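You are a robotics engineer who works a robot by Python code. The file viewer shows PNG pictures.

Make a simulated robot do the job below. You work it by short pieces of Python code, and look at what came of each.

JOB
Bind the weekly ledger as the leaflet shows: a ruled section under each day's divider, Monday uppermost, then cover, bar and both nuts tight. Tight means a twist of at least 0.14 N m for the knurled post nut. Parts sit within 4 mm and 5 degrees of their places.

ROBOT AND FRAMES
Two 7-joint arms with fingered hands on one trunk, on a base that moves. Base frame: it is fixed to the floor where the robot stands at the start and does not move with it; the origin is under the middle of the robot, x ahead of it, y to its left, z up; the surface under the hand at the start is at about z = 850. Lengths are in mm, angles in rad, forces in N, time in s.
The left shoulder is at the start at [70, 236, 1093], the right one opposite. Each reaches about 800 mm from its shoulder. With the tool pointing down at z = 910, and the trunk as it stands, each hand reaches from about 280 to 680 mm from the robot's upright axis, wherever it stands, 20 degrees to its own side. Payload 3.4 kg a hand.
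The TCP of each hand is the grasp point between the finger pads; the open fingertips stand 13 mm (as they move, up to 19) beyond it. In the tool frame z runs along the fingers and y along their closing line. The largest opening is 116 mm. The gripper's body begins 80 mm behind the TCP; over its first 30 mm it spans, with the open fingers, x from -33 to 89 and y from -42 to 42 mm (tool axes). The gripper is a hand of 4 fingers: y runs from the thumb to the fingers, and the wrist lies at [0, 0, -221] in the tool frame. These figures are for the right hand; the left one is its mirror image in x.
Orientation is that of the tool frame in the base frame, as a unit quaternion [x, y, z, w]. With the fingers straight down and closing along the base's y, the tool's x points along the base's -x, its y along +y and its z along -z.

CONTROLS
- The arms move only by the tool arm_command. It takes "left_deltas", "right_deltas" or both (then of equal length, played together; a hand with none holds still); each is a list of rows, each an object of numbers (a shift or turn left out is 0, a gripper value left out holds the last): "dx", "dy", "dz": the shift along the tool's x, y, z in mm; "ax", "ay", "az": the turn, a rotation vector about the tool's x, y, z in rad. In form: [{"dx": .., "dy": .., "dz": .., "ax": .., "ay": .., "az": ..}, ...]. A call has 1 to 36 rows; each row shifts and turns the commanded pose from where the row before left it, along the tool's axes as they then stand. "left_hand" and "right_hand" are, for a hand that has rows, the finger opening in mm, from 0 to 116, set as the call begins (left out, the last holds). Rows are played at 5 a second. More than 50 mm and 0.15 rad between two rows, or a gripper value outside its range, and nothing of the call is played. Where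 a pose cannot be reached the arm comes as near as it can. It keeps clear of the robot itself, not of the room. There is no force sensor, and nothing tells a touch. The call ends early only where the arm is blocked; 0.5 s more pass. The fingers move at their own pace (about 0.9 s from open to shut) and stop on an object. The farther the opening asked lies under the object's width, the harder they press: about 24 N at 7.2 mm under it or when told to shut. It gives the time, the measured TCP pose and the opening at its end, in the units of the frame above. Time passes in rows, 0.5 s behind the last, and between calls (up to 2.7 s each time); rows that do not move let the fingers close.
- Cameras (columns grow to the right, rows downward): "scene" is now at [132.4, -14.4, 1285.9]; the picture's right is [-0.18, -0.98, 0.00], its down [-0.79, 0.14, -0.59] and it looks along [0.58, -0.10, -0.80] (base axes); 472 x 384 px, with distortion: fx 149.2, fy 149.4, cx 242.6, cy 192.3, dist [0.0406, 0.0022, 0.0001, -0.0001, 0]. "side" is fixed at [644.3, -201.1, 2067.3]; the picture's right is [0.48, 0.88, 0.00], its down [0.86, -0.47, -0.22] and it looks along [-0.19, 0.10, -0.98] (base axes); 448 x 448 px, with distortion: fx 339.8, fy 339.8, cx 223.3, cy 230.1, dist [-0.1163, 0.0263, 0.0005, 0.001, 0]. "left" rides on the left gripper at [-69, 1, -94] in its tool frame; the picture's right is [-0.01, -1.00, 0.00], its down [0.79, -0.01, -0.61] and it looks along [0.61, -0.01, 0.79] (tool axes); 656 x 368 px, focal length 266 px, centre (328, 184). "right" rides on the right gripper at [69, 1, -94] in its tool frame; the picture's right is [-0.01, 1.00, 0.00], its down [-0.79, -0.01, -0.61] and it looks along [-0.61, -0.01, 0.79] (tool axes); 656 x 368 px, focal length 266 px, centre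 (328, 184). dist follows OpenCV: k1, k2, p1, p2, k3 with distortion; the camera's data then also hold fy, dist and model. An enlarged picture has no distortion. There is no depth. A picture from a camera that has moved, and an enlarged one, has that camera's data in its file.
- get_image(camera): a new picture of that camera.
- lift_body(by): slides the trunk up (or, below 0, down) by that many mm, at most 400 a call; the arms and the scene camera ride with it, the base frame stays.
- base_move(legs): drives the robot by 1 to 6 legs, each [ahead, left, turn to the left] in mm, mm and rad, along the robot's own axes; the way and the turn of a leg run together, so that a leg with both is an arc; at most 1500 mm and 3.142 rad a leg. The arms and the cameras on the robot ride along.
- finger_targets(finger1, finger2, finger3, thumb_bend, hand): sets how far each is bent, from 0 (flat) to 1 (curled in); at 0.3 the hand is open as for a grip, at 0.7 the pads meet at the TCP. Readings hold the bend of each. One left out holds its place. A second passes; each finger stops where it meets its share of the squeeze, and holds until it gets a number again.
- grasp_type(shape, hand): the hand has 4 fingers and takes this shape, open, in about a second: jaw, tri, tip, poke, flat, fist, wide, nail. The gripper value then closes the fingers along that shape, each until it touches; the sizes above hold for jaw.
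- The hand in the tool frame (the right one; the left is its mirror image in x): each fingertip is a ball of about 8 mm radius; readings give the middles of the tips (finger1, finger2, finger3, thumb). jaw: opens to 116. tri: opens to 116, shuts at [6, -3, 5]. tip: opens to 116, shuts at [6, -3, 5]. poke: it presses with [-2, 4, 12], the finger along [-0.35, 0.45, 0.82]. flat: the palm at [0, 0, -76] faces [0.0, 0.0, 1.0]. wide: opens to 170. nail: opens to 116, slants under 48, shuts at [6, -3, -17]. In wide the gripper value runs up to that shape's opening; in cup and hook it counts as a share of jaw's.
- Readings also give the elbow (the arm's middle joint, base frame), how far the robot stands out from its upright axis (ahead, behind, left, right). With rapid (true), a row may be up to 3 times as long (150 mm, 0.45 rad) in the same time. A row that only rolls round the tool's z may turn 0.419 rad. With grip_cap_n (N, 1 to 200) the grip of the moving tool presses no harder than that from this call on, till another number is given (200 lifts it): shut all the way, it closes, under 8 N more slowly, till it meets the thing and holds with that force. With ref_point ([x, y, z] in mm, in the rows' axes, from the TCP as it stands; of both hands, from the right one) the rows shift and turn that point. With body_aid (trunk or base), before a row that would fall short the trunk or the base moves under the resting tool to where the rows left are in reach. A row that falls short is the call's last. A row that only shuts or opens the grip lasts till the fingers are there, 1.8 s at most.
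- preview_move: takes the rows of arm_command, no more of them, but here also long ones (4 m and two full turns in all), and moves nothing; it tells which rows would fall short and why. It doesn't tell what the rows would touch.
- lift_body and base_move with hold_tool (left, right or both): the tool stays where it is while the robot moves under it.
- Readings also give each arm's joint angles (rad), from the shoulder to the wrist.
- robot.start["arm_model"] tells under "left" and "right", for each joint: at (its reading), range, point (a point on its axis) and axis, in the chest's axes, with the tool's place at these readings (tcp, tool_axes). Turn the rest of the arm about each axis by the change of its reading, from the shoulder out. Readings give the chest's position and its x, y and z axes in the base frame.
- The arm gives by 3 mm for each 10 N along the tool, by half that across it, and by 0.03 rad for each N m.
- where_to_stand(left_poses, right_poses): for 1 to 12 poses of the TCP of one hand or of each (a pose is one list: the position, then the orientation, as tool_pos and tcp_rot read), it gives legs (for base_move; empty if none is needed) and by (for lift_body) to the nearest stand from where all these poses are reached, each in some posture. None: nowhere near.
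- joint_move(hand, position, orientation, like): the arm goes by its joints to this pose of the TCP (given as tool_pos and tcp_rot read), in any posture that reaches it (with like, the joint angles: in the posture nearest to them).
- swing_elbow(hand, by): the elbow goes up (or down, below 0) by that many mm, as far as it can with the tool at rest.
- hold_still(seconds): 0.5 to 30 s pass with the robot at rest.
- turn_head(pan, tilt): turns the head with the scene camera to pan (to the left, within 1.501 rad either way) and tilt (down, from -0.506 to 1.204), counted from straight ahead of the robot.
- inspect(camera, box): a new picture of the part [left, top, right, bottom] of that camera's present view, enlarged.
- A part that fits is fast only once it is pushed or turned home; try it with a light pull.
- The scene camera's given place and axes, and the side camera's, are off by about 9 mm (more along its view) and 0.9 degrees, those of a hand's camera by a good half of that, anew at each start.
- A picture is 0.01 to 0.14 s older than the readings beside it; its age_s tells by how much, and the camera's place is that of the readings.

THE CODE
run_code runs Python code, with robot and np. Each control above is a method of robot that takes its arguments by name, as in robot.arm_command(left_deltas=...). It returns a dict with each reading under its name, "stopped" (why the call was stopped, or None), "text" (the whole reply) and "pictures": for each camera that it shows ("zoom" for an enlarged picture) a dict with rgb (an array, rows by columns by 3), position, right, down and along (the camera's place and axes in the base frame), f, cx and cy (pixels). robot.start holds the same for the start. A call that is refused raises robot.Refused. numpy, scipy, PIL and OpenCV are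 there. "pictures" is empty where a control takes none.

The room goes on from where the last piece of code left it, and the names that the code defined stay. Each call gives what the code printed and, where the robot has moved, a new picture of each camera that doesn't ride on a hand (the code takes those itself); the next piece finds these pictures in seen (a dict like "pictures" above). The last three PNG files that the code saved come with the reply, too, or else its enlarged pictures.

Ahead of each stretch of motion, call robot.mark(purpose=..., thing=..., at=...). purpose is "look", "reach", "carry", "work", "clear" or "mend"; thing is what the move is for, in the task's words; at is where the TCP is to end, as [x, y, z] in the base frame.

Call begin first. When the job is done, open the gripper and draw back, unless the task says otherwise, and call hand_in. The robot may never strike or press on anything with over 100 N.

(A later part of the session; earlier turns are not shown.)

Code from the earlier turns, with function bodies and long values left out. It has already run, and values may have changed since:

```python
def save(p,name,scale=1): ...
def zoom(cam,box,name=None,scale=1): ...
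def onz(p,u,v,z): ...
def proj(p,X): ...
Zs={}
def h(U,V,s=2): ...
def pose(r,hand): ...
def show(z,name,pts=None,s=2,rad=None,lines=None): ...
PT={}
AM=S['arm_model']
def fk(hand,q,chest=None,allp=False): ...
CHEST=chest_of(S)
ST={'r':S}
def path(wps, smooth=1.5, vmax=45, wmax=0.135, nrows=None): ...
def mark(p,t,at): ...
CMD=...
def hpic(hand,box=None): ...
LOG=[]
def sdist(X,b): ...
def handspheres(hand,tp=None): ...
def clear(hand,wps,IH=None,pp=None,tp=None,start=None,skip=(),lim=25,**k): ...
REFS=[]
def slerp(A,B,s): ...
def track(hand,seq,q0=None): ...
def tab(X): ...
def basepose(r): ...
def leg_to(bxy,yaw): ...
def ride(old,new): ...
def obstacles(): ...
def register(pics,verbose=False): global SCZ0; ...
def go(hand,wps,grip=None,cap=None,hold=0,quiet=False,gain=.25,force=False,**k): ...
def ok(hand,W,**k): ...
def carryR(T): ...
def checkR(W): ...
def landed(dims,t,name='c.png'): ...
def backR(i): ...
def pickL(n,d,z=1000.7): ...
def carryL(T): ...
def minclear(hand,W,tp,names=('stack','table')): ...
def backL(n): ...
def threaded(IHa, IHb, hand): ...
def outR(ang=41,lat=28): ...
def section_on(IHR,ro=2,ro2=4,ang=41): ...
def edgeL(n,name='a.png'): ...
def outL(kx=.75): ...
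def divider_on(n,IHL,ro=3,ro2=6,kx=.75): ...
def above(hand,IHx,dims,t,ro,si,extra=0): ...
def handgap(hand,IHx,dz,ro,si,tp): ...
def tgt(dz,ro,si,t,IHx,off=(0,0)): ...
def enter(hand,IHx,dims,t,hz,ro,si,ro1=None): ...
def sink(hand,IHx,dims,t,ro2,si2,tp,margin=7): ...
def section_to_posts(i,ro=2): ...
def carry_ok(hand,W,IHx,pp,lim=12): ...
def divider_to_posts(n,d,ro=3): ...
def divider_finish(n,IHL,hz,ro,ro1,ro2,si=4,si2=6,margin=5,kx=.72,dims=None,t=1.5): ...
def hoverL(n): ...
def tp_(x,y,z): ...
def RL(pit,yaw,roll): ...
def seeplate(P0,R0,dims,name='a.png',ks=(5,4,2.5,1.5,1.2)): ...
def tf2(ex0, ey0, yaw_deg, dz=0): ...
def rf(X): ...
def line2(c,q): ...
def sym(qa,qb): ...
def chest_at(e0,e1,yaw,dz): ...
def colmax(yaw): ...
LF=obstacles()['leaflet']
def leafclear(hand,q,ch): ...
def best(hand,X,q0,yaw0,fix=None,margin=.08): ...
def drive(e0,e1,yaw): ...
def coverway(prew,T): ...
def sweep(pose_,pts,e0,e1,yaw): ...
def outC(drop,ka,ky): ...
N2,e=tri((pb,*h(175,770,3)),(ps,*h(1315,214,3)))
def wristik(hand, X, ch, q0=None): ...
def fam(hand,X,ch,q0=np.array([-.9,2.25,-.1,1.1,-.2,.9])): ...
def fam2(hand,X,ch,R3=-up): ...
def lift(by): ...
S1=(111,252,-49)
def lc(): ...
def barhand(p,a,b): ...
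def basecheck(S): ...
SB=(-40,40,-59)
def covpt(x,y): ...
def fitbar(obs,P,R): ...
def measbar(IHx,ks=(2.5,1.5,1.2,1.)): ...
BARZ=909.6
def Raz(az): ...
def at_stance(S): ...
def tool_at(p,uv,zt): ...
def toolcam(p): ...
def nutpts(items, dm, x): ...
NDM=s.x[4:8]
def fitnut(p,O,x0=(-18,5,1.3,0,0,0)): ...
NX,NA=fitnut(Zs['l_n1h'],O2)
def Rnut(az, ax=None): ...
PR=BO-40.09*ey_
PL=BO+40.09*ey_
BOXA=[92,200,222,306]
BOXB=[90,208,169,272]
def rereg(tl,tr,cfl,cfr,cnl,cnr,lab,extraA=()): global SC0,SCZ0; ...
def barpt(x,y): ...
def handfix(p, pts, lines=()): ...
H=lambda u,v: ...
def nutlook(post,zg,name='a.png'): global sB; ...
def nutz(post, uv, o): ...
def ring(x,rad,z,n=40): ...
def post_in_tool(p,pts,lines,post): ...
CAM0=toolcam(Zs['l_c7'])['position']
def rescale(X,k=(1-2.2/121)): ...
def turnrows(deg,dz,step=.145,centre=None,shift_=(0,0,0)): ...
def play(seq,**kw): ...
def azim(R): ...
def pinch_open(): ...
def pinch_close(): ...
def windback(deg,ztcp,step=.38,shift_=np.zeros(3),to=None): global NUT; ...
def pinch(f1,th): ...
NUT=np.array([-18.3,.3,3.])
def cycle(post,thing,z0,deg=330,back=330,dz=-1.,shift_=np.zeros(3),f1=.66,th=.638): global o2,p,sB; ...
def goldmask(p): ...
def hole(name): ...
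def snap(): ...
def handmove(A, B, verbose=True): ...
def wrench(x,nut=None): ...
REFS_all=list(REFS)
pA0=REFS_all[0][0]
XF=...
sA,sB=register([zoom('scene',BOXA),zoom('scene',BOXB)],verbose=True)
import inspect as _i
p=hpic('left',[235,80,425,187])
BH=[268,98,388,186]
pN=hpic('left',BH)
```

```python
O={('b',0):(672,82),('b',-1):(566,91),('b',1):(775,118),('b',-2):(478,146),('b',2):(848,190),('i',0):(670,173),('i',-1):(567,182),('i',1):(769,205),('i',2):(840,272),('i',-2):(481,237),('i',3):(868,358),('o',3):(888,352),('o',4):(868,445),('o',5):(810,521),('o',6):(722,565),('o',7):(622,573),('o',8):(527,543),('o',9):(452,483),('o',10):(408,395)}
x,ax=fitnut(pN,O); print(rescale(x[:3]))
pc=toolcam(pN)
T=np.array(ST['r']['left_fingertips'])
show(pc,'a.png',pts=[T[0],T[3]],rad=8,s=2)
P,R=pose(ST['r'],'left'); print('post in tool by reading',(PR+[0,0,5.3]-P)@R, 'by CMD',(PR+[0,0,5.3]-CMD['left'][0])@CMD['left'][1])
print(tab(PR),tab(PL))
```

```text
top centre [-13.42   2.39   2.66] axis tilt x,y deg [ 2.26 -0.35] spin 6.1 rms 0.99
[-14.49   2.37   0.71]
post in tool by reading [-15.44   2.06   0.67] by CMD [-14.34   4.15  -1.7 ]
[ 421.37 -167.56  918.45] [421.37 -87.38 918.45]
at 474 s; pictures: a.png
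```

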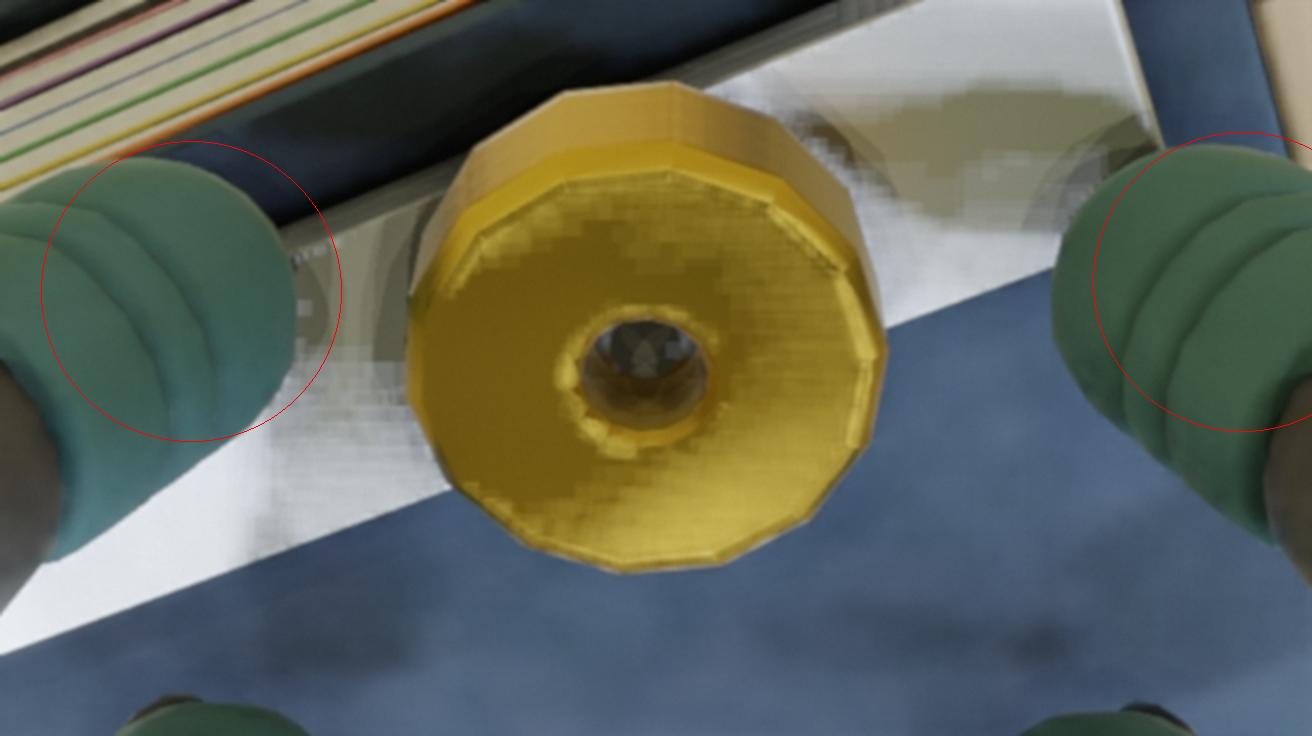

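```python
P,R=pose(ST['r'],'left'); R=CMD['left'][1]; CMD['left']=(P,R)
cR=P+R@np.array([-15.3,0.4,0.7]); print('nut top',cR-PR)
NUT=np.array([-19.2,0.3,0.4]); R1=Raz(azim(R)-6); P1=cR-R1@NUT
mark('reach','right nut',P1)
play([((P+P1)/2,slerp(R,R1,.5)),(P1,R1)])
pN=hpic('left',BH); save(pN,'a.png',1.5)
```

```text
nut top [-1.24 -1.33  5.25]
left t=475.2 P=[ 345.7 -262.1  923.8] open=44.8 q=[-0.72  2.09  0.34  2.19 -1.48  1.   -0.18] elbow=[ 465.4  -34.6 1307.8] chest=[ -34.5   20.4 1217.3] err=[ 0.52  1.34 -0.3 ] [ 1.07 -2.62  9.96] mrad
[[-18.7, 29.9, 4.7], [18.6, 28.2, 4.2], [18.8, -28.0, 4.1], [-18.9, -29.6, 4.2]] [0.55, 0.56, 0.56, 0.55]
at 475 s; pictures: scene, side, a.png
```

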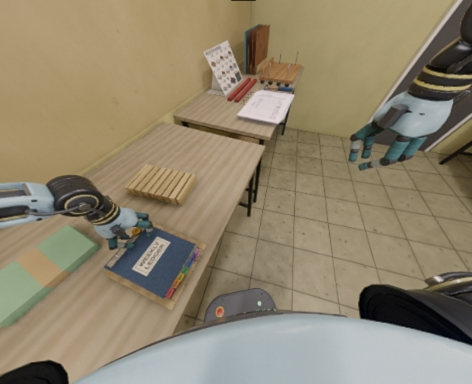

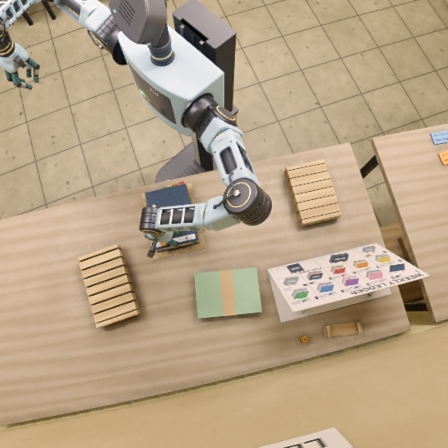

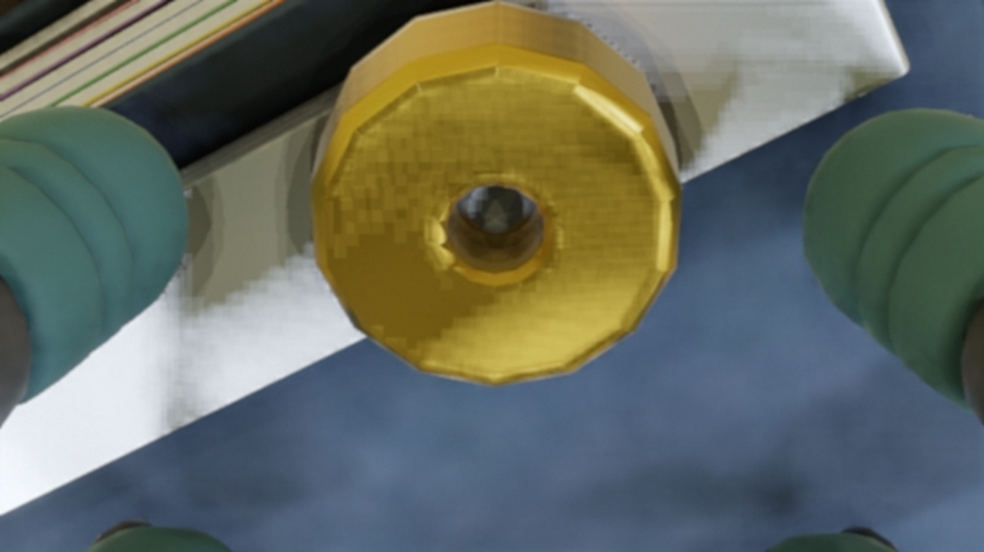

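```python
def fit15(p,O): return fitnut(p,{k:((v[0]+.5)*2/1.5-.5,(v[1]+.5)*2/1.5-.5) for k,v in O.items()})
x,ax=fit15(pN,{('b',0):(497,2),('b',-1):(413,18),('b',-2):(350,68),('i',0):(497,68),('i',-1):(418,84),('i',1):(574,84),('i',2):(637,134),('i',-2):(357,130),('o',3):(682,188),('o',4):(675,264),('o',5):(637,329),('o',6):(573,371),('o',7):(497,385),('o',8):(420,370),('o',9):(356,328),('o',10):(317,261),('o',11):(312,187)})
print(rescale(x[:3]))
mark('work','right nut',CMD['left'][0])
pinch(.68,.642); print(ST['r']['text'][:420])
pN0=hpic('left',BH); save(pN0,'a.png',1.5); r0=dict(ST['r'])
```

```text
top centre [-18.18   1.51   1.59] axis tilt x,y deg [ 1.69 -0.01] spin -0.1 rms 0.84
[-19.17   1.51  -0.34]
[-18.7, 20.5, 7.0] [-18.1, -16.9, 3.7] [0.61, 0.56, 0.56, 0.63] off [ 0.02 -0.06  0.4 ]
time_s: 476.6
left_tool_pos: [345.2, -263.5, 924.5]
left_tcp_rot: [0.383, 0.924, 0.002, 0.003]
left_opening: 22.0
left_shape: fingers
left_bend: [0.61, 0.56, 0.56, 0.63]
left_fingertips: [[-18.7, 20.5, 7.0], [18.6, 28.2, 4.2], [18.8, -28.0, 4.1], [-18.1, -16.9, 3.7]]
left_joint angles: [-0.717, 2.098, 0.347, 2.189, -1.482, 1.002, -0.182]
left_elbow: [465.9, -34.6, 1309.3]
right_tool_pos: [-279.0, -414.2, 1165.1]
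righ
at 477 s; pictures: scene, side, a.png
```

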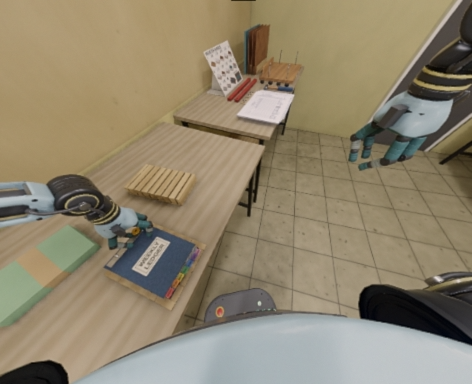

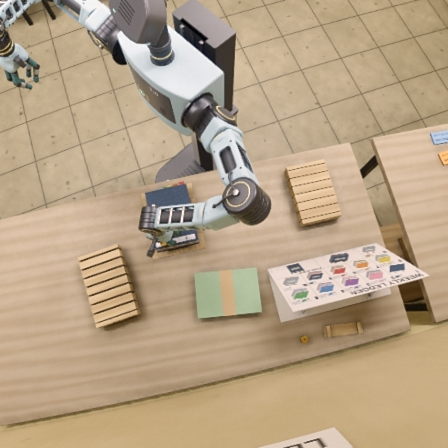

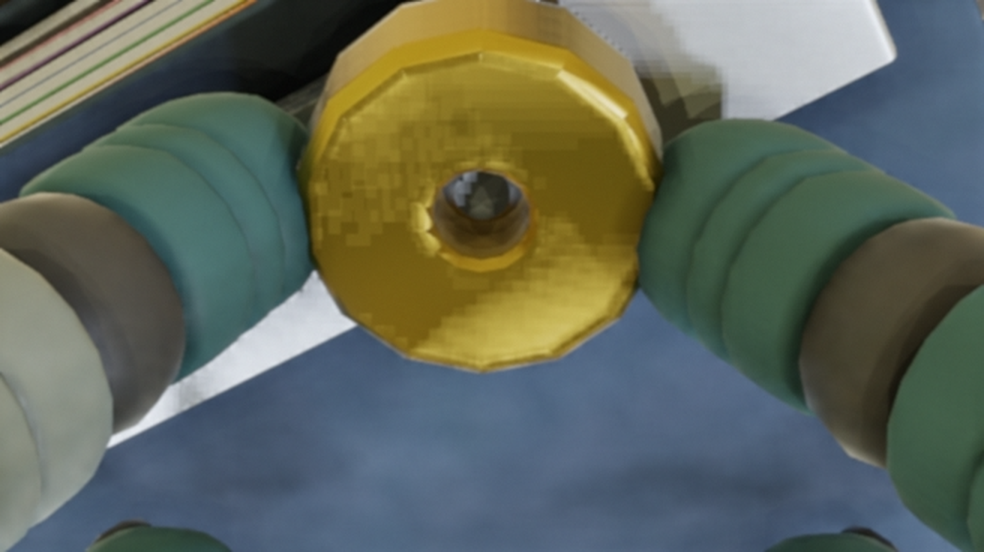

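```python
NUT=np.array([-20.2,0.5,0.4])
seq=turnrows(14,0,step=.08); mark('work','right nut',seq[-1][0]); r1=play(seq)
pN1=hpic('left',BH); save(pN1,'a.png',1.5)
```

```text
left t=478.2 P=[ 349.4 -259.3  924.8] open=22.6 q=[-0.7   2.07  0.33  2.19 -1.49  1.01 -0.44] elbow=[ 466.7  -26.6 1305.5] chest=[ -34.2   20.5 1217.1] err=[0.4  1.04 0.7 ] [ 1.74 -0.99  7.36] mrad
[[-19.7, 19.0, 6.6], [18.6, 28.2, 4.2], [18.8, -28.0, 4.1], [-18.9, -19.0, 5.7]] [0.62, 0.56, 0.56, 0.64]
at 478 s; pictures: scene, side, a.png
```

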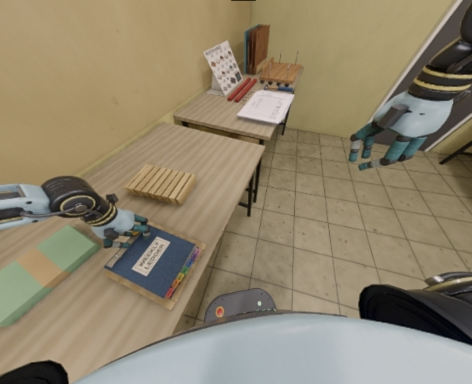

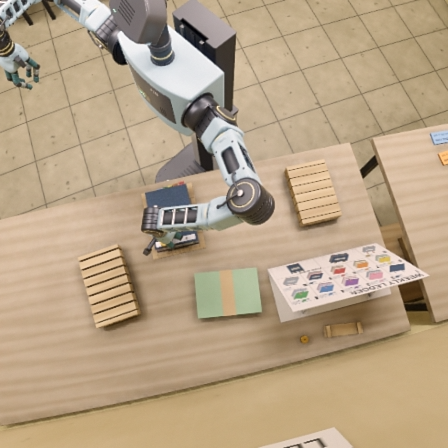

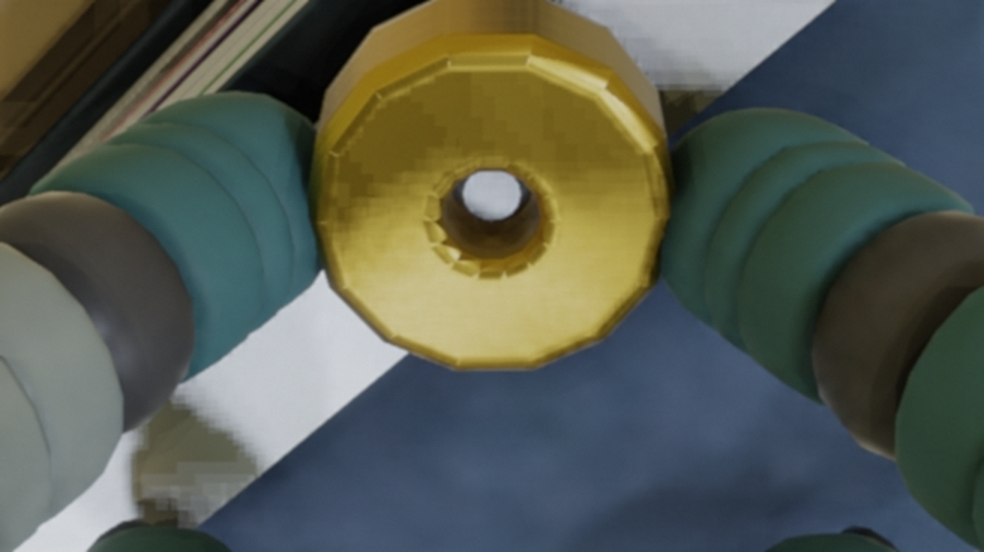

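```python
x,ax=fitnut(pN1,{k:((v[0]+.5)*2/1.5-.5,(v[1]+.5)*2/1.5-.5) for k,v in {('i',0):(450,57),('i',1):(528,56),('i',-1):(378,95),('i',2):(600,90),('i',-2):(333,154),('b',2):(608,27),('b',-1):(370,29),('o',4):(668,212),('o',5):(655,283),('o',6):(605,341),('o',7):(533,370),('o',8):(455,369),('o',9):(384,341),('o',10):(333,285)}.items()},x0=(-18,2,1.3,0,0,-.2))
print(rescale(x[:3]))
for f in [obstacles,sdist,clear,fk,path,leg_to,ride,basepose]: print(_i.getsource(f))
print(LF)
for L in LOG[-60:]:
    if L[0]=='left' and tab(L[1][0])[0]>600: print(tab(L[1][0]).round(1),round(azim(L[1][1]),1),L[3])
print(tab(N2))
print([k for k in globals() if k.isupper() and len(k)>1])
```

```text
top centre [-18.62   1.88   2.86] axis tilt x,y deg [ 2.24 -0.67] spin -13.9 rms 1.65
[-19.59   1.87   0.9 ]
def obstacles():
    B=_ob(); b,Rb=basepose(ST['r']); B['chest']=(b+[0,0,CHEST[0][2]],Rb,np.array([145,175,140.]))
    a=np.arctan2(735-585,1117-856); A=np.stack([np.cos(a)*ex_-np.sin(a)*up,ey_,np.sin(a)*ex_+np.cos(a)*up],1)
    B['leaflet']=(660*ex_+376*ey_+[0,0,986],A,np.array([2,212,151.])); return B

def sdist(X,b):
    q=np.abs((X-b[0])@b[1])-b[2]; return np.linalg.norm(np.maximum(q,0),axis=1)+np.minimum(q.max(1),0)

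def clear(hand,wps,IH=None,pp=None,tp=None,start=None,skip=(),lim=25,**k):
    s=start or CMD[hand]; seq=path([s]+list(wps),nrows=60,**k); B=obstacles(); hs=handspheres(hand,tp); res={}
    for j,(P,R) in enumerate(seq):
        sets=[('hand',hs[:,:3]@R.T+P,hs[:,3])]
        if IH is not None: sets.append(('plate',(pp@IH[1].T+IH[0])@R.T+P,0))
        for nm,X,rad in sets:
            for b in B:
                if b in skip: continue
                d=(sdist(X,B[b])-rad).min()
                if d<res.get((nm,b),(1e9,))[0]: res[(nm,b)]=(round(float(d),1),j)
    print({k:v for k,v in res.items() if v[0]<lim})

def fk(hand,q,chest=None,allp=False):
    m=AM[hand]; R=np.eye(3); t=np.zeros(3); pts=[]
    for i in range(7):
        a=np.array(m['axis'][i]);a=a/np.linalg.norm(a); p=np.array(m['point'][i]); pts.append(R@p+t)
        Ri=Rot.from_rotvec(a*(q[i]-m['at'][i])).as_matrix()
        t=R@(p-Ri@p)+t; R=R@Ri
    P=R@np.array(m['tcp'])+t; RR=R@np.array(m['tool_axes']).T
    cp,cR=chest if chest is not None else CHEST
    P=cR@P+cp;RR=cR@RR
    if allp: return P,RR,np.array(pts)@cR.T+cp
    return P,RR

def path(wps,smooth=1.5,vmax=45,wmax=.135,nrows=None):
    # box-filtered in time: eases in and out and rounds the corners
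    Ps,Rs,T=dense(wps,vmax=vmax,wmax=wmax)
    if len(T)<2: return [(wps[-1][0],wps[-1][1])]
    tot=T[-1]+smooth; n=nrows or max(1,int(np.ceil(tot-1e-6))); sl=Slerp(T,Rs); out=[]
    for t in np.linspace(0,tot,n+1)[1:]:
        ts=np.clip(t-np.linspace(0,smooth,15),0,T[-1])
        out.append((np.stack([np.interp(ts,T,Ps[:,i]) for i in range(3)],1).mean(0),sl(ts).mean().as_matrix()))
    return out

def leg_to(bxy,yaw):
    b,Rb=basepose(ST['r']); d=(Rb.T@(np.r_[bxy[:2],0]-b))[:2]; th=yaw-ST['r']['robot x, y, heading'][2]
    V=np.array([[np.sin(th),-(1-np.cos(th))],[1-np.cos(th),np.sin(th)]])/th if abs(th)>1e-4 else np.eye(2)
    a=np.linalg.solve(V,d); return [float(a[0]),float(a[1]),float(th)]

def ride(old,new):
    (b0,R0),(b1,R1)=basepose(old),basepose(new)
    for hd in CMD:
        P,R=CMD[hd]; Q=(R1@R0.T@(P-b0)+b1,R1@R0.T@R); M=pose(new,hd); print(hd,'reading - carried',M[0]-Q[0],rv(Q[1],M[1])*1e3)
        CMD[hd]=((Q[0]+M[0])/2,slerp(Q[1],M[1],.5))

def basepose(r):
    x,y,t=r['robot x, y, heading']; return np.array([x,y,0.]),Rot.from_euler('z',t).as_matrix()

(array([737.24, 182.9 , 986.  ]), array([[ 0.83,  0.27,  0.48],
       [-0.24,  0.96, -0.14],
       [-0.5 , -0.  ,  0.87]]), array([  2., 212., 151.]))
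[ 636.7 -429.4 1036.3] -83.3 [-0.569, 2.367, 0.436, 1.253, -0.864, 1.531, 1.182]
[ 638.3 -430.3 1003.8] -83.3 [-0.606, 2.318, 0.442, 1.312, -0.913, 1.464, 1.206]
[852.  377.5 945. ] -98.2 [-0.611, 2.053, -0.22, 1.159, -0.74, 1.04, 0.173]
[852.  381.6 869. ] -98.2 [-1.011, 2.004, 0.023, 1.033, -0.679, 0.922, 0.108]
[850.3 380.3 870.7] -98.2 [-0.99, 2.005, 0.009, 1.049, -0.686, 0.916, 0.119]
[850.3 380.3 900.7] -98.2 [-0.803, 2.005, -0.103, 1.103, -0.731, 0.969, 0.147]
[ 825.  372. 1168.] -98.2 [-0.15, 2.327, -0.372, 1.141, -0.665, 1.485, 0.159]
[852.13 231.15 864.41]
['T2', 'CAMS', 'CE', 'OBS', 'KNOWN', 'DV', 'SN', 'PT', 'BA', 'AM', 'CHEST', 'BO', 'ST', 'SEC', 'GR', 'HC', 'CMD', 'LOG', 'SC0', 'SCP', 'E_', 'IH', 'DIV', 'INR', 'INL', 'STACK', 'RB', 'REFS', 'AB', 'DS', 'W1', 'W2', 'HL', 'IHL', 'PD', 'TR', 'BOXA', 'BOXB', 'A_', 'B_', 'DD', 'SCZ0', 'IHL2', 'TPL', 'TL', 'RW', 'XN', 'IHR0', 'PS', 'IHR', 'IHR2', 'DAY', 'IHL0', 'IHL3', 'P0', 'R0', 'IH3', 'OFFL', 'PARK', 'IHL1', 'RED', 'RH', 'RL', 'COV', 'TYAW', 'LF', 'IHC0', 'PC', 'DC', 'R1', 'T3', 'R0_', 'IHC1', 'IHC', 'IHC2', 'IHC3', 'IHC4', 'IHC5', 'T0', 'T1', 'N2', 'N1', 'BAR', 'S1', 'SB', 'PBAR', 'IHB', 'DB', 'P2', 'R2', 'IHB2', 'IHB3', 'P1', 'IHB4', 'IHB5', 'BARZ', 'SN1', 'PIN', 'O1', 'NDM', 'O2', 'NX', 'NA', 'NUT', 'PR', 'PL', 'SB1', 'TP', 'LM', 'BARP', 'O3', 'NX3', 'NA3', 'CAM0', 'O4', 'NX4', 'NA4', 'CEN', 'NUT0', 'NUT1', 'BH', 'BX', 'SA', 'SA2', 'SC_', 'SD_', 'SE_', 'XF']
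at 478 s; pictures: none, as the robot has not moved
```

```python
S2=(111,109,-49)
N2=tp_(851,232,864.4)
Rg=Raz(-92)
Wtop=(tp_(825,208,1168),Rg)
f=tf2(*S2); Wt=f(Wtop); print(tab(Wt[0]),azim(Wt[1]))
P,R=CMD['left']
W=[(P+[0,0,35],R),Wt]
seq=path([CMD['left']]+W); print(len(seq)); Q=track('left',seq); print(np.round(Q[::3],2), np.round(Q[-1],2))
print(ok('left',W)); clear('left',W,lim=80)
hs=handspheres('left',None); print(hs.shape)
sweep(Wt,hs[:,:3],*S2); basecheck(S2)
# chest at the new stance
g=at_stance(S2); ch2=g(CHEST)
for X in [tp_(825,208,1168),tp_(851,213.4,945),tp_(851,213.4,865.3)]:
    print(fam2('left',X,ch2))
```

```text
[ 681.06  -16.76 1168.  ] -102.14894962232155
18
[[-0.66  2.06  0.34  2.2  -1.46  1.05 -0.46]
 [-0.32  1.88  0.19  2.15 -1.4   1.3  -0.33]
 [ 0.05  1.82 -0.07  2.03 -1.35  1.45 -0.14]
 [ 0.18  1.9  -0.17  1.84 -1.25  1.5   0.05]
 [ 0.11  1.96 -0.11  1.6  -1.18  1.57  0.23]
 [-0.07  2.05 -0.    1.29 -1.09  1.63  0.4 ]] [-0.19  2.1   0.04  1.12 -1.03  1.66  0.45]
every row is in reach
{('hand', 'post-1'): (4.6, 0), ('hand', 'post1'): (22.0, 0), ('hand', 'stack'): (7.2, 0), ('hand', 'table'): (60.9, 0)}
(46, 4)
{'leaflet': 54}
column to table edge 22, base to leg frame 139
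[(112, -0.22), (112, 0.21), (112, 0.37), (112, 0.32), (112, 0.24), (112, 0.17)]
[(67, 0.15), (67, 0.32), (66, 0.43), (60, 0.43), (53, 0.37), (48, 0.27)]
[(16, -0.07), (18, 0.0), (16, 0.05), (12, 0.05), (7, 0.0), (2, -0.07)]
at 478 s; pictures: scene, side
```

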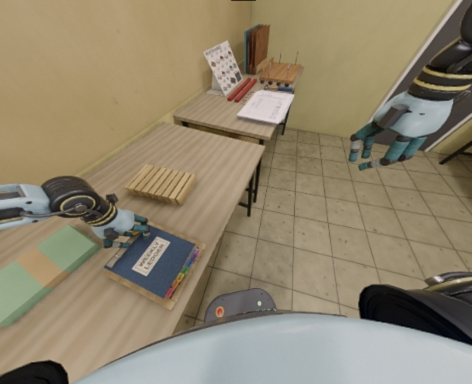

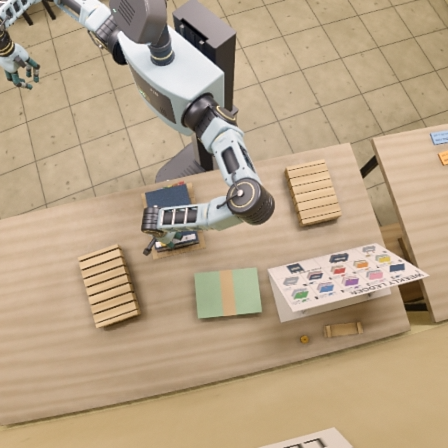

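```python
print(SB,S1, AM['left']['range'])
print('shoulder',tab(fk('left',np.array(ST['r']['left_joint angles']),ch2,allp=True)[2][1]))
X=tp_(851,213.4,865.3)
for S in [(111,109,-49),(111,90,-49),(111,70,-49),(111,50,-49),(111,109,-42),(111,80,-42),(118,90,-49),(100,109,-49),(111,130,-49)]:
    for dz in (0,-20,20):
        ch=at_stance(S)(CHEST); ch=(ch[0]+[0,0,dz],ch[1])
        print(S,dz,fam2('left',X,ch)[1:5])
```

```text
(-40, 40, -59) (111, 252, -49) [[-1.15192, 2.96706], [-0.40143, 2.56563], [-2.56563, 2.56563], [0.03491, 2.51327], [-2.86234, 2.86234], [-2.00713, 2.00713], [-3.00197, 3.00197]]
shoulder [ 334.53  212.23 1217.28]
(111, 109, -49) 0 [(18, 0.0), (16, 0.05), (12, 0.05), (7, 0.0)]
(111, 109, -49) -20 [(16, 0.1), (13, 0.15), (7, 0.15), (1, 0.1)]
(111, 109, -49) 20 [(19, -0.1), (19, -0.06), (16, -0.06), (11, -0.1)]
(111, 90, -49) 0 [(18, 0.03), (15, 0.07), (10, 0.07), (5, 0.03)]
(111, 90, -49) -20 [(15, 0.13), (11, 0.19), (5, 0.19), (-1, 0.13)]
(111, 90, -49) 20 [(19, -0.08), (18, -0.04), (15, -0.04), (10, -0.08)]
(111, 70, -49) 0 [(17, 0.05), (14, 0.1), (8, 0.1), (3, 0.05)]
(111, 70, -49) -20 [(14, 0.16), (9, 0.22), (2, 0.22), (-4, 0.16)]
(111, 70, -49) 20 [(19, -0.07), (17, -0.03), (13, -0.03), (8, -0.07)]
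(111, 50, -49) 0 [(16, 0.07), (12, 0.12), (6, 0.12), (1, 0.07)]
(111, 50, -49) -20 [(13, 0.2), (7, 0.26), (-1, 0.26), (-7, 0.2)]
(111, 50, -49) 20 [(18, -0.06), (16, -0.02), (12, -0.02), (7, -0.06)]
(111, 109, -42) 0 [(10, -0.16), (10, -0.13), (9, -0.13), (6, -0.16)]
(111, 109, -42) -20 [(8, -0.08), (9, -0.05), (6, -0.05), (3, -0.08)]
(111, 109, -42) 20 [(10, -0.24), (11, -0.22), (11, -0.22), (8, -0.24)]
(111, 80, -42) 0 [(10, -0.14), (10, -0.11), (8, -0.11), (5, -0.14)]
(111, 80, -42) -20 [(9, -0.06), (8, -0.03), (5, -0.03), (1, -0.06)]
(111, 80, -42) 20 [(11, -0.23), (12, -0.2), (10, -0.2), (7, -0.23)]
(118, 90, -49) 0 [(21, 0.08), (17, 0.13), (11, 0.13), (6, 0.08)]
(118, 90, -49) -20 [(18, 0.19), (13, 0.25), (5, 0.25), (-2, 0.19)]
(118, 90, -49) 20 [(22, -0.03), (21, 0.01), (17, 0.01), (11, -0.03)]
(100, 109, -49) 0 [(13, -0.08), (12, -0.04), (9, -0.04), (4, -0.08)]
(100, 109, -49) -20 [(11, 0.02), (9, 0.06), (5, 0.06), (0, 0.02)]
(100, 109, -49) 20 [(13, -0.18), (13, -0.15), (11, -0.15), (8, -0.18)]
(111, 130, -49) 0 [(18, -0.02), (17, 0.02), (13, 0.02), (9, -0.02)]
(111, 130, -49) -20 [(16, 0.07), (14, 0.11), (9, 0.11), (4, 0.07)]
(111, 130, -49) 20 [(19, -0.12), (19, -0.08), (17, -0.08), (13, -0.12)]
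at 478 s; pictures: none, as the robot has not moved
```

```python
for S in [(111,90,-49),(111,90,-51),(108,90,-53),(104,90,-55),(100,90,-57),(111,100,-52)]:
    ch=at_stance(S)(CHEST); print(S,fam2('left',X,ch)[1:5]); basecheck(S)
```

```text
(111, 90, -49) [(18, 0.03), (15, 0.07), (10, 0.07), (5, 0.03)]
column to table edge 22, base to leg frame 158
(111, 90, -51) [(19, 0.1), (15, 0.15), (9, 0.15), (3, 0.1)]
column to table edge 18, base to leg frame 157
(108, 90, -53) [(18, 0.15), (12, 0.22), (5, 0.22), (-1, 0.15)]
column to table edge 16, base to leg frame 158
(104, 90, -55) [(16, 0.22), (9, 0.31), (-35, 0.58), (-36, 0.44)]
column to table edge 16, base to leg frame 158
(100, 90, -57) [(13, 0.31), (-19, 0.81), (-32, 0.71), (-36, 0.53)]
column to table edge 16, base to leg frame 159
(111, 100, -52) [(19, 0.12), (15, 0.18), (9, 0.18), (3, 0.12)]
column to table edge 15, base to leg frame 147
at 478 s; pictures: none, as the robot has not moved
```

```python
S2=(110,98,-50.5)
f=tf2(*S2); Wt=f(Wtop); P,R=CMD['left']
W=[(P+[0,0,35],R),Wt]
print(ok('left',W)); sweep(Wt,hs[:,:3],*S2); basecheck(S2)
mark('clear','right nut',P+[0,0,35])
pinch(.56,.56)
pR_after=hpic('left',BH); save(pR_after,'a.png',1.5)
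mark('reach','second nut',Wtop[0])
r=go('left',W)
print(lc())
```

```text
every row is in reach
{'leaflet': 51}
column to table edge 20, base to leg frame 149
[-19.3, 29.0, 4.5] [-18.8, -29.7, 4.8] [0.56, 0.56, 0.56, 0.56] off [-0.1   0.14 -0.2 ]
left t=483.8 P=[ 664.1 -169.5 1168.3] open=42.3 q=[-0.04  2.07 -0.08  1.13 -1.06  1.67  0.43] elbow=[ 451.8   49.4 1344.2] chest=[ -33.8   20.8 1216.9] err=[2.07 3.72 0.3 ] [-2.75  0.65  9.67] mrad
155.6
at 484 s; pictures: scene, side, a.png
```

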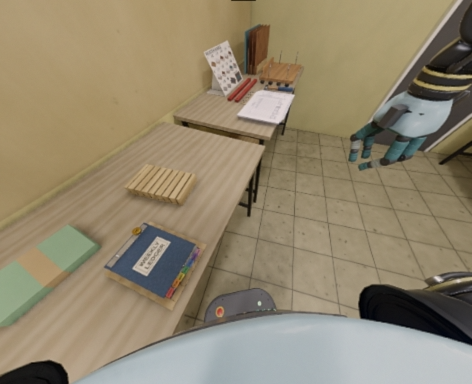

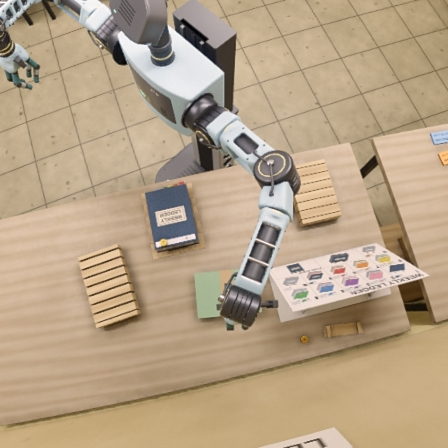

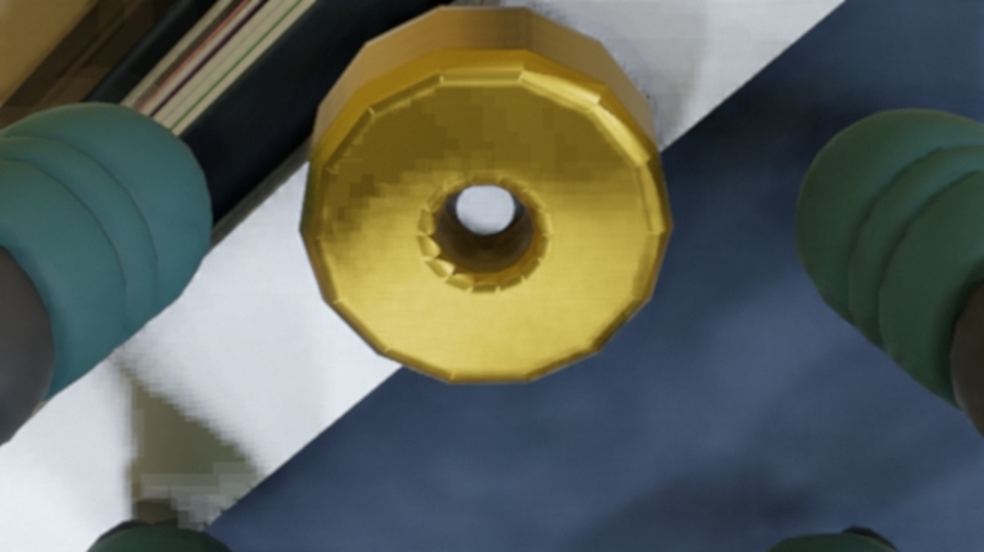

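```python
pB_,pA_=register([zoom('scene',BOXB),zoom('scene',BOXA)])
show(pB_,'a.png',pts=[PL,PR+[0,0,5.3],PT['cFL'],PT['cFR']],s=2)
show(pA_,'b.png',pts=[PL,PR+[0,0,5.3],PT['cNL'],PT['cNR']],s=2)
z=zoom('side',[130,170,215,270],'c.png',2)
```

```text
at 484 s; pictures: a.png, b.png, c.png
```

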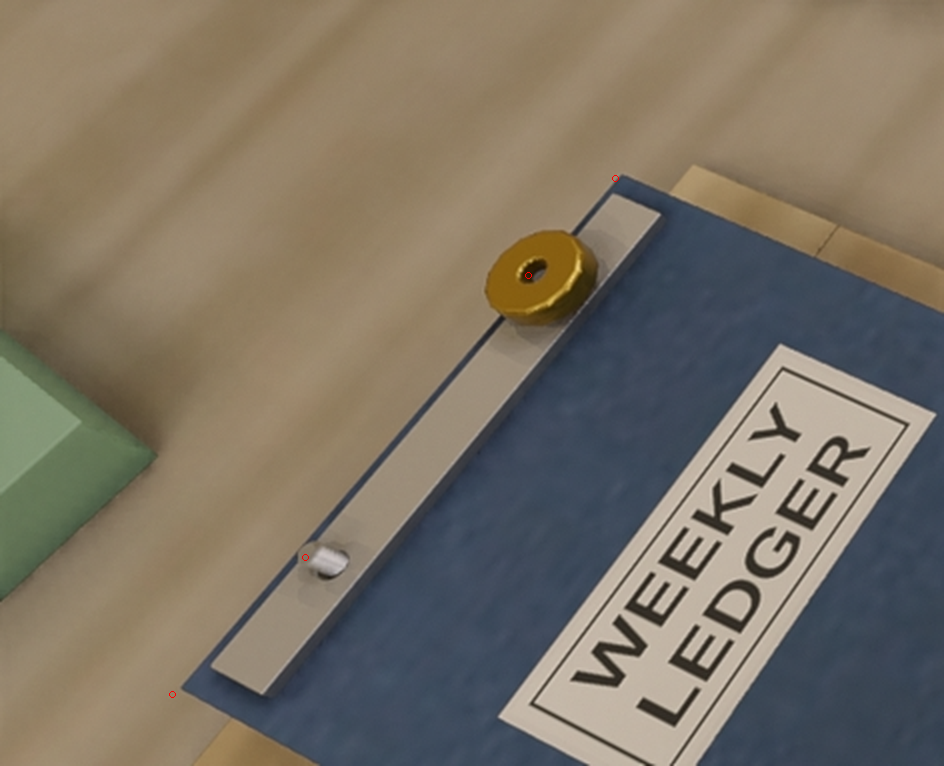

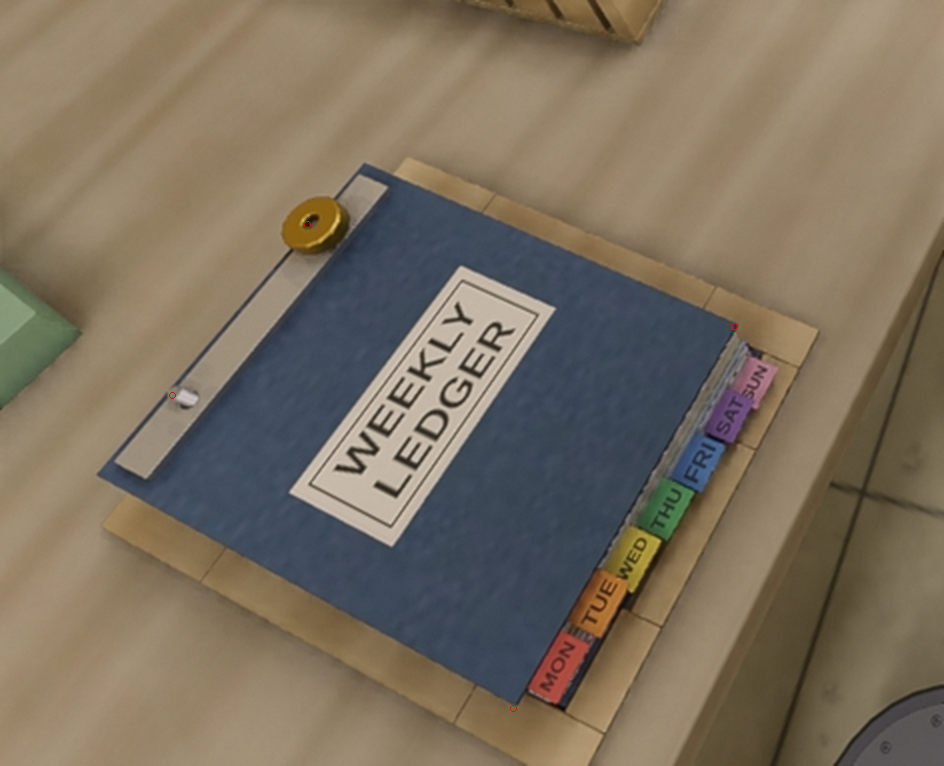

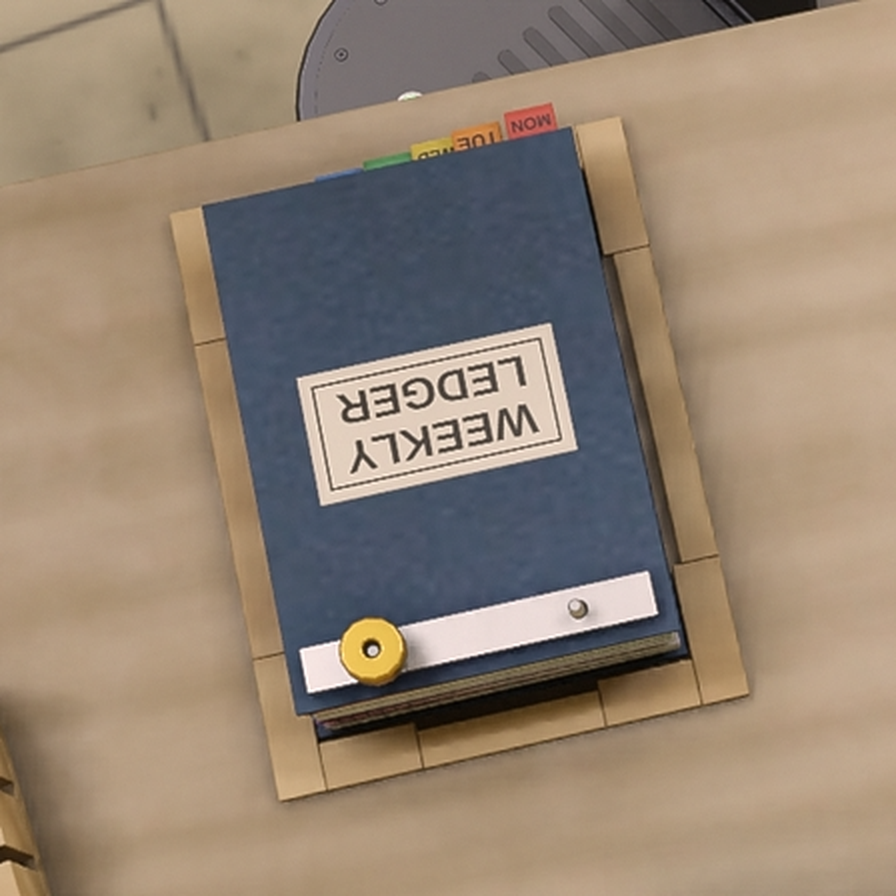

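```python
LM2={}
for k,uv,z in [('bFL',(211,666),BARZ),('bNL',(266,695),BARZ),('bFR',(613,194),BARZ),('bNR',(661,215),BARZ),('cFL',(182,689),903.9),('cFR',(620,174),903.9),('labFL',(498,717),903.9),('labFR',(780,344),903.9),('labNR',(936,414),903.9),('nutR',(535,271),923.7),('tipL',(309,556),918.45)]:
    LM2[k]=onz(pB_,*h(*uv,2),z); print(k,tab(LM2[k]).round(1))
pB_keep,pA_keep=pB_,pA_
zs=zoom('scene',[100,244,136,272],'a.png',2); zs2=zoom('side',[170,226,200,256],'b.png',2)
mark('reach','second nut',Wtop[0])
r=drive(*S2); print(tab(CMD['left'][0]),azim(CMD['left'][1]),lc())
```

```text
bFL [429.4 -58.2 909.6]
bNL [410.6 -58.3 909.6]
bFR [ 429.3 -198.4  909.6]
bNR [ 411.1 -198.3  909.6]
cFL [436.4 -50.9 903.9]
cFR [ 436.9 -205.4  903.9]
labFL [355.8 -75.5 903.9]
labFR [ 355.4 -180.3  903.9]
labNR [ 301.  -180.   903.9]
nutR [ 420.8 -169.3  923.7]
tipL [420.9 -88.  918.4]
leg [ 15.35 171.9    0.15] stopped None now [109.36  98.97   0.  ] -50.153512238767625
left reading - carried [-1.32 -1.7  -0.67] [ 1.87  3.29 -1.71]
right reading - carried [-3.08  0.69  0.69] [-1.9   3.27  3.47]
[ 823.36  213.35 1167.74] -91.46604578236445 112.0
at 486 s; pictures: scene, side, a.png, b.png
```

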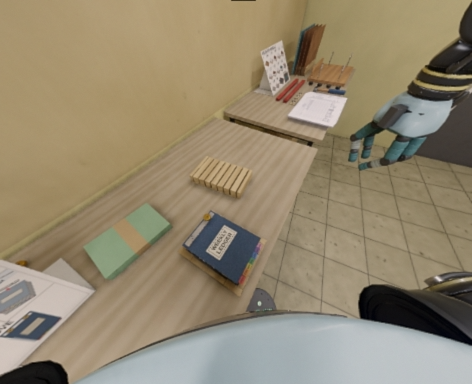

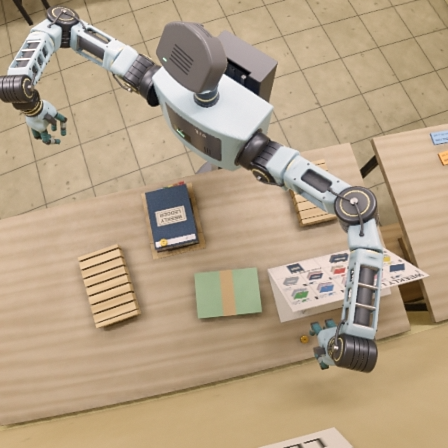

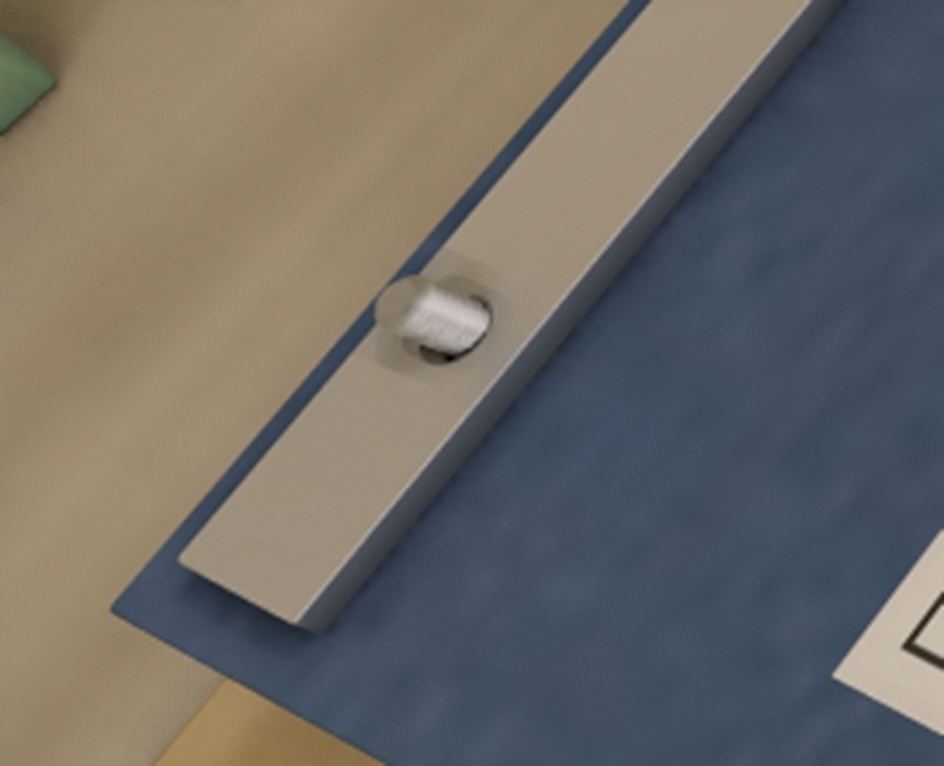

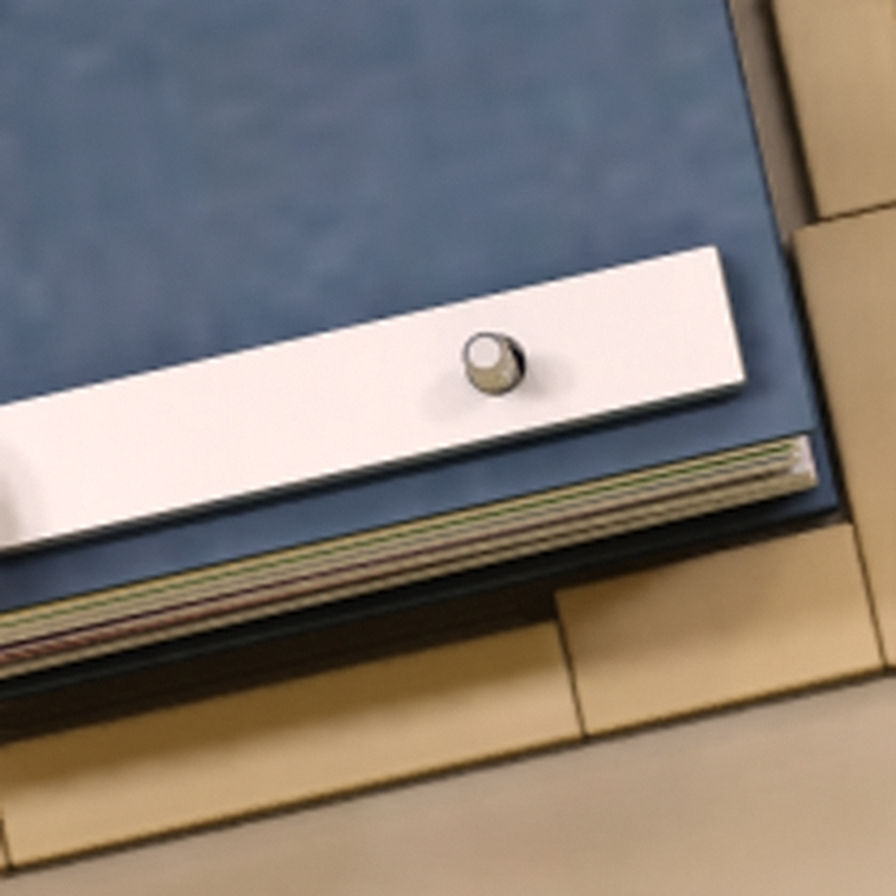

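```python
PL0,PR0=PL.copy(),PR.copy()
PL=tp_(420.7,-88.8,918.45); PR=tp_(420.8,-169.1,918.45)
p=hpic('left'); show(p,'a.png',pts=[N2],s=2,rad=13)
W=[(tp_(849,213.5,1110),Rg),(tp_(850.3,213.5,915),Rg)]
print(ok('left',W)); clear('left',W,lim=80)
seq=path([CMD['left']]+W); Q=track('left',seq); print([round(leafclear('left',q,CHEST)) for q in Q]); print(np.round(Q[-1],2))
seq=path([CMD['left']]+W+[(tp_(850.3,213.5,865.3),Rg)]); Q=track('left',seq); print([round(leafclear('left',q,CHEST)) for q in Q]); print(np.round(Q[-1],2))
```

```text
every row is in reach
{('hand', 'table'): (51.9, 59), ('hand', 'leaflet'): (46.9, 22)}
[104, 90, 75, 66, 66, 67, 44, 36]
[-0.75  1.87  0.11  1.11 -1.03  1.11  0.38]
[104, 89, 74, 66, 66, 63, 36, 14, 6]
[-1.07  1.92  0.23  1.03 -0.89  0.98  0.32]
at 486 s; pictures: scene, side, a.png
```

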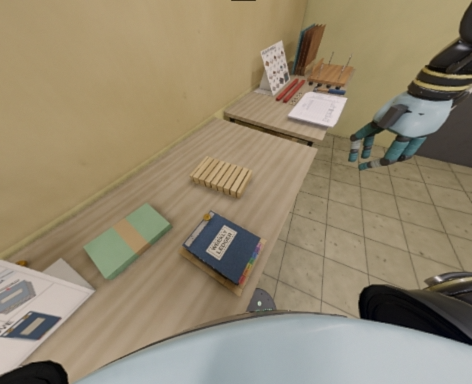

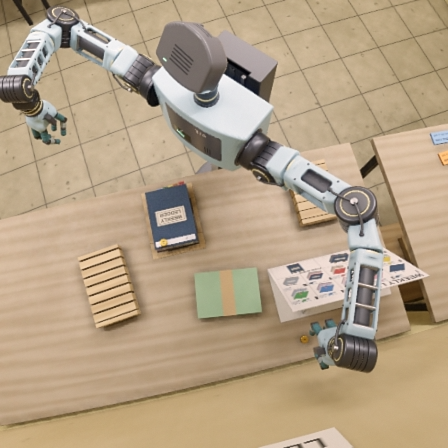

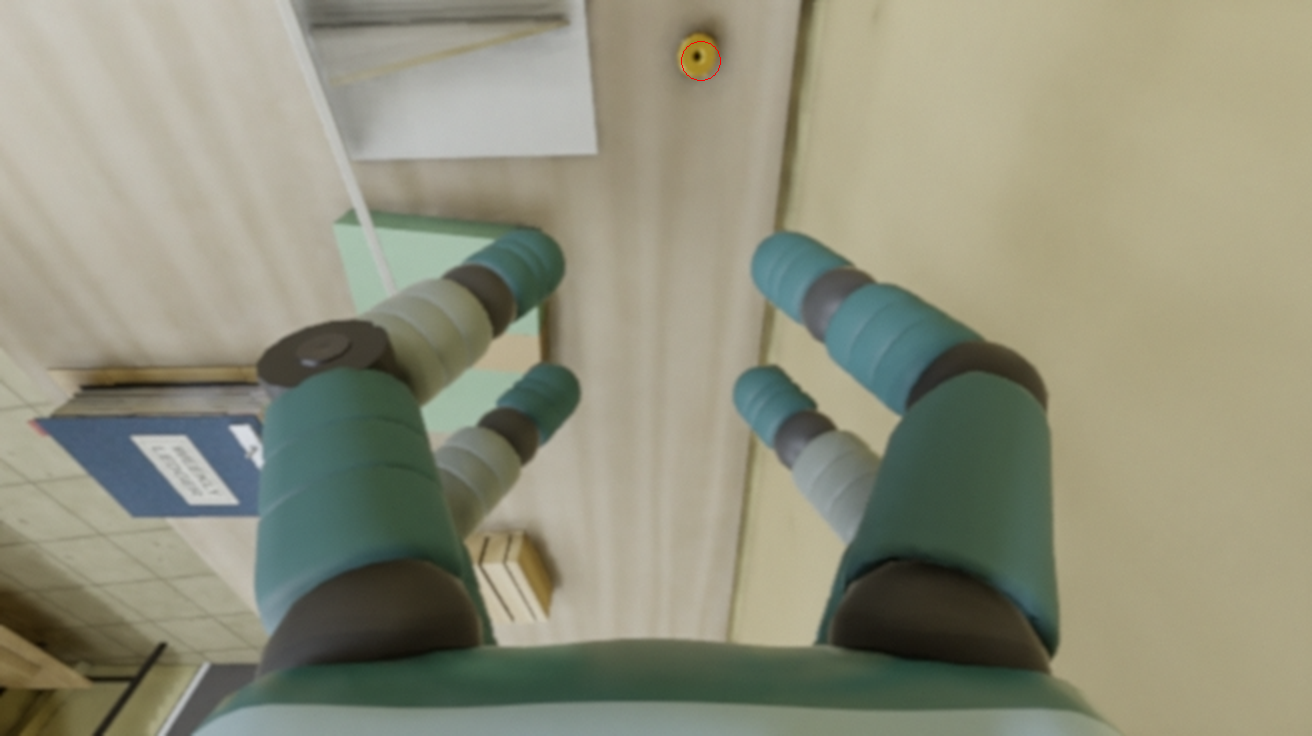

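```python
W=[(tp_(849,214,1110),Rg),(tp_(849.5,214.5,912),Rg)]
mark('reach','second nut',tp_(849.5,214.5,865.3))
r=go('left',W); print(lc())
p=hpic('left'); show(p,'a.png',pts=[N2],s=1.5,rad=13)
u,v=proj(p,N2)[0]; pN=hpic('left',[u-55,v-31,u+55,v+31]); save(pN,'b.png',2)
z=zoom('side',[270,230,410,370],'c.png',2)
```

```text
left t=488.4 P=[875.6 -24.9 911.8] open=42.3 q=[-0.74  1.85  0.11  1.11 -1.06  1.11  0.38] elbow=[ 640.2  135.5 1254.7] chest=[ 131.9   63.  1216.6] err=[-0.24 -0.96 -0.2 ] [-3.23 -2.36 -1.44] mrad
32.5
at 488 s; pictures: scene, side, a.png, b.png, c.png
```

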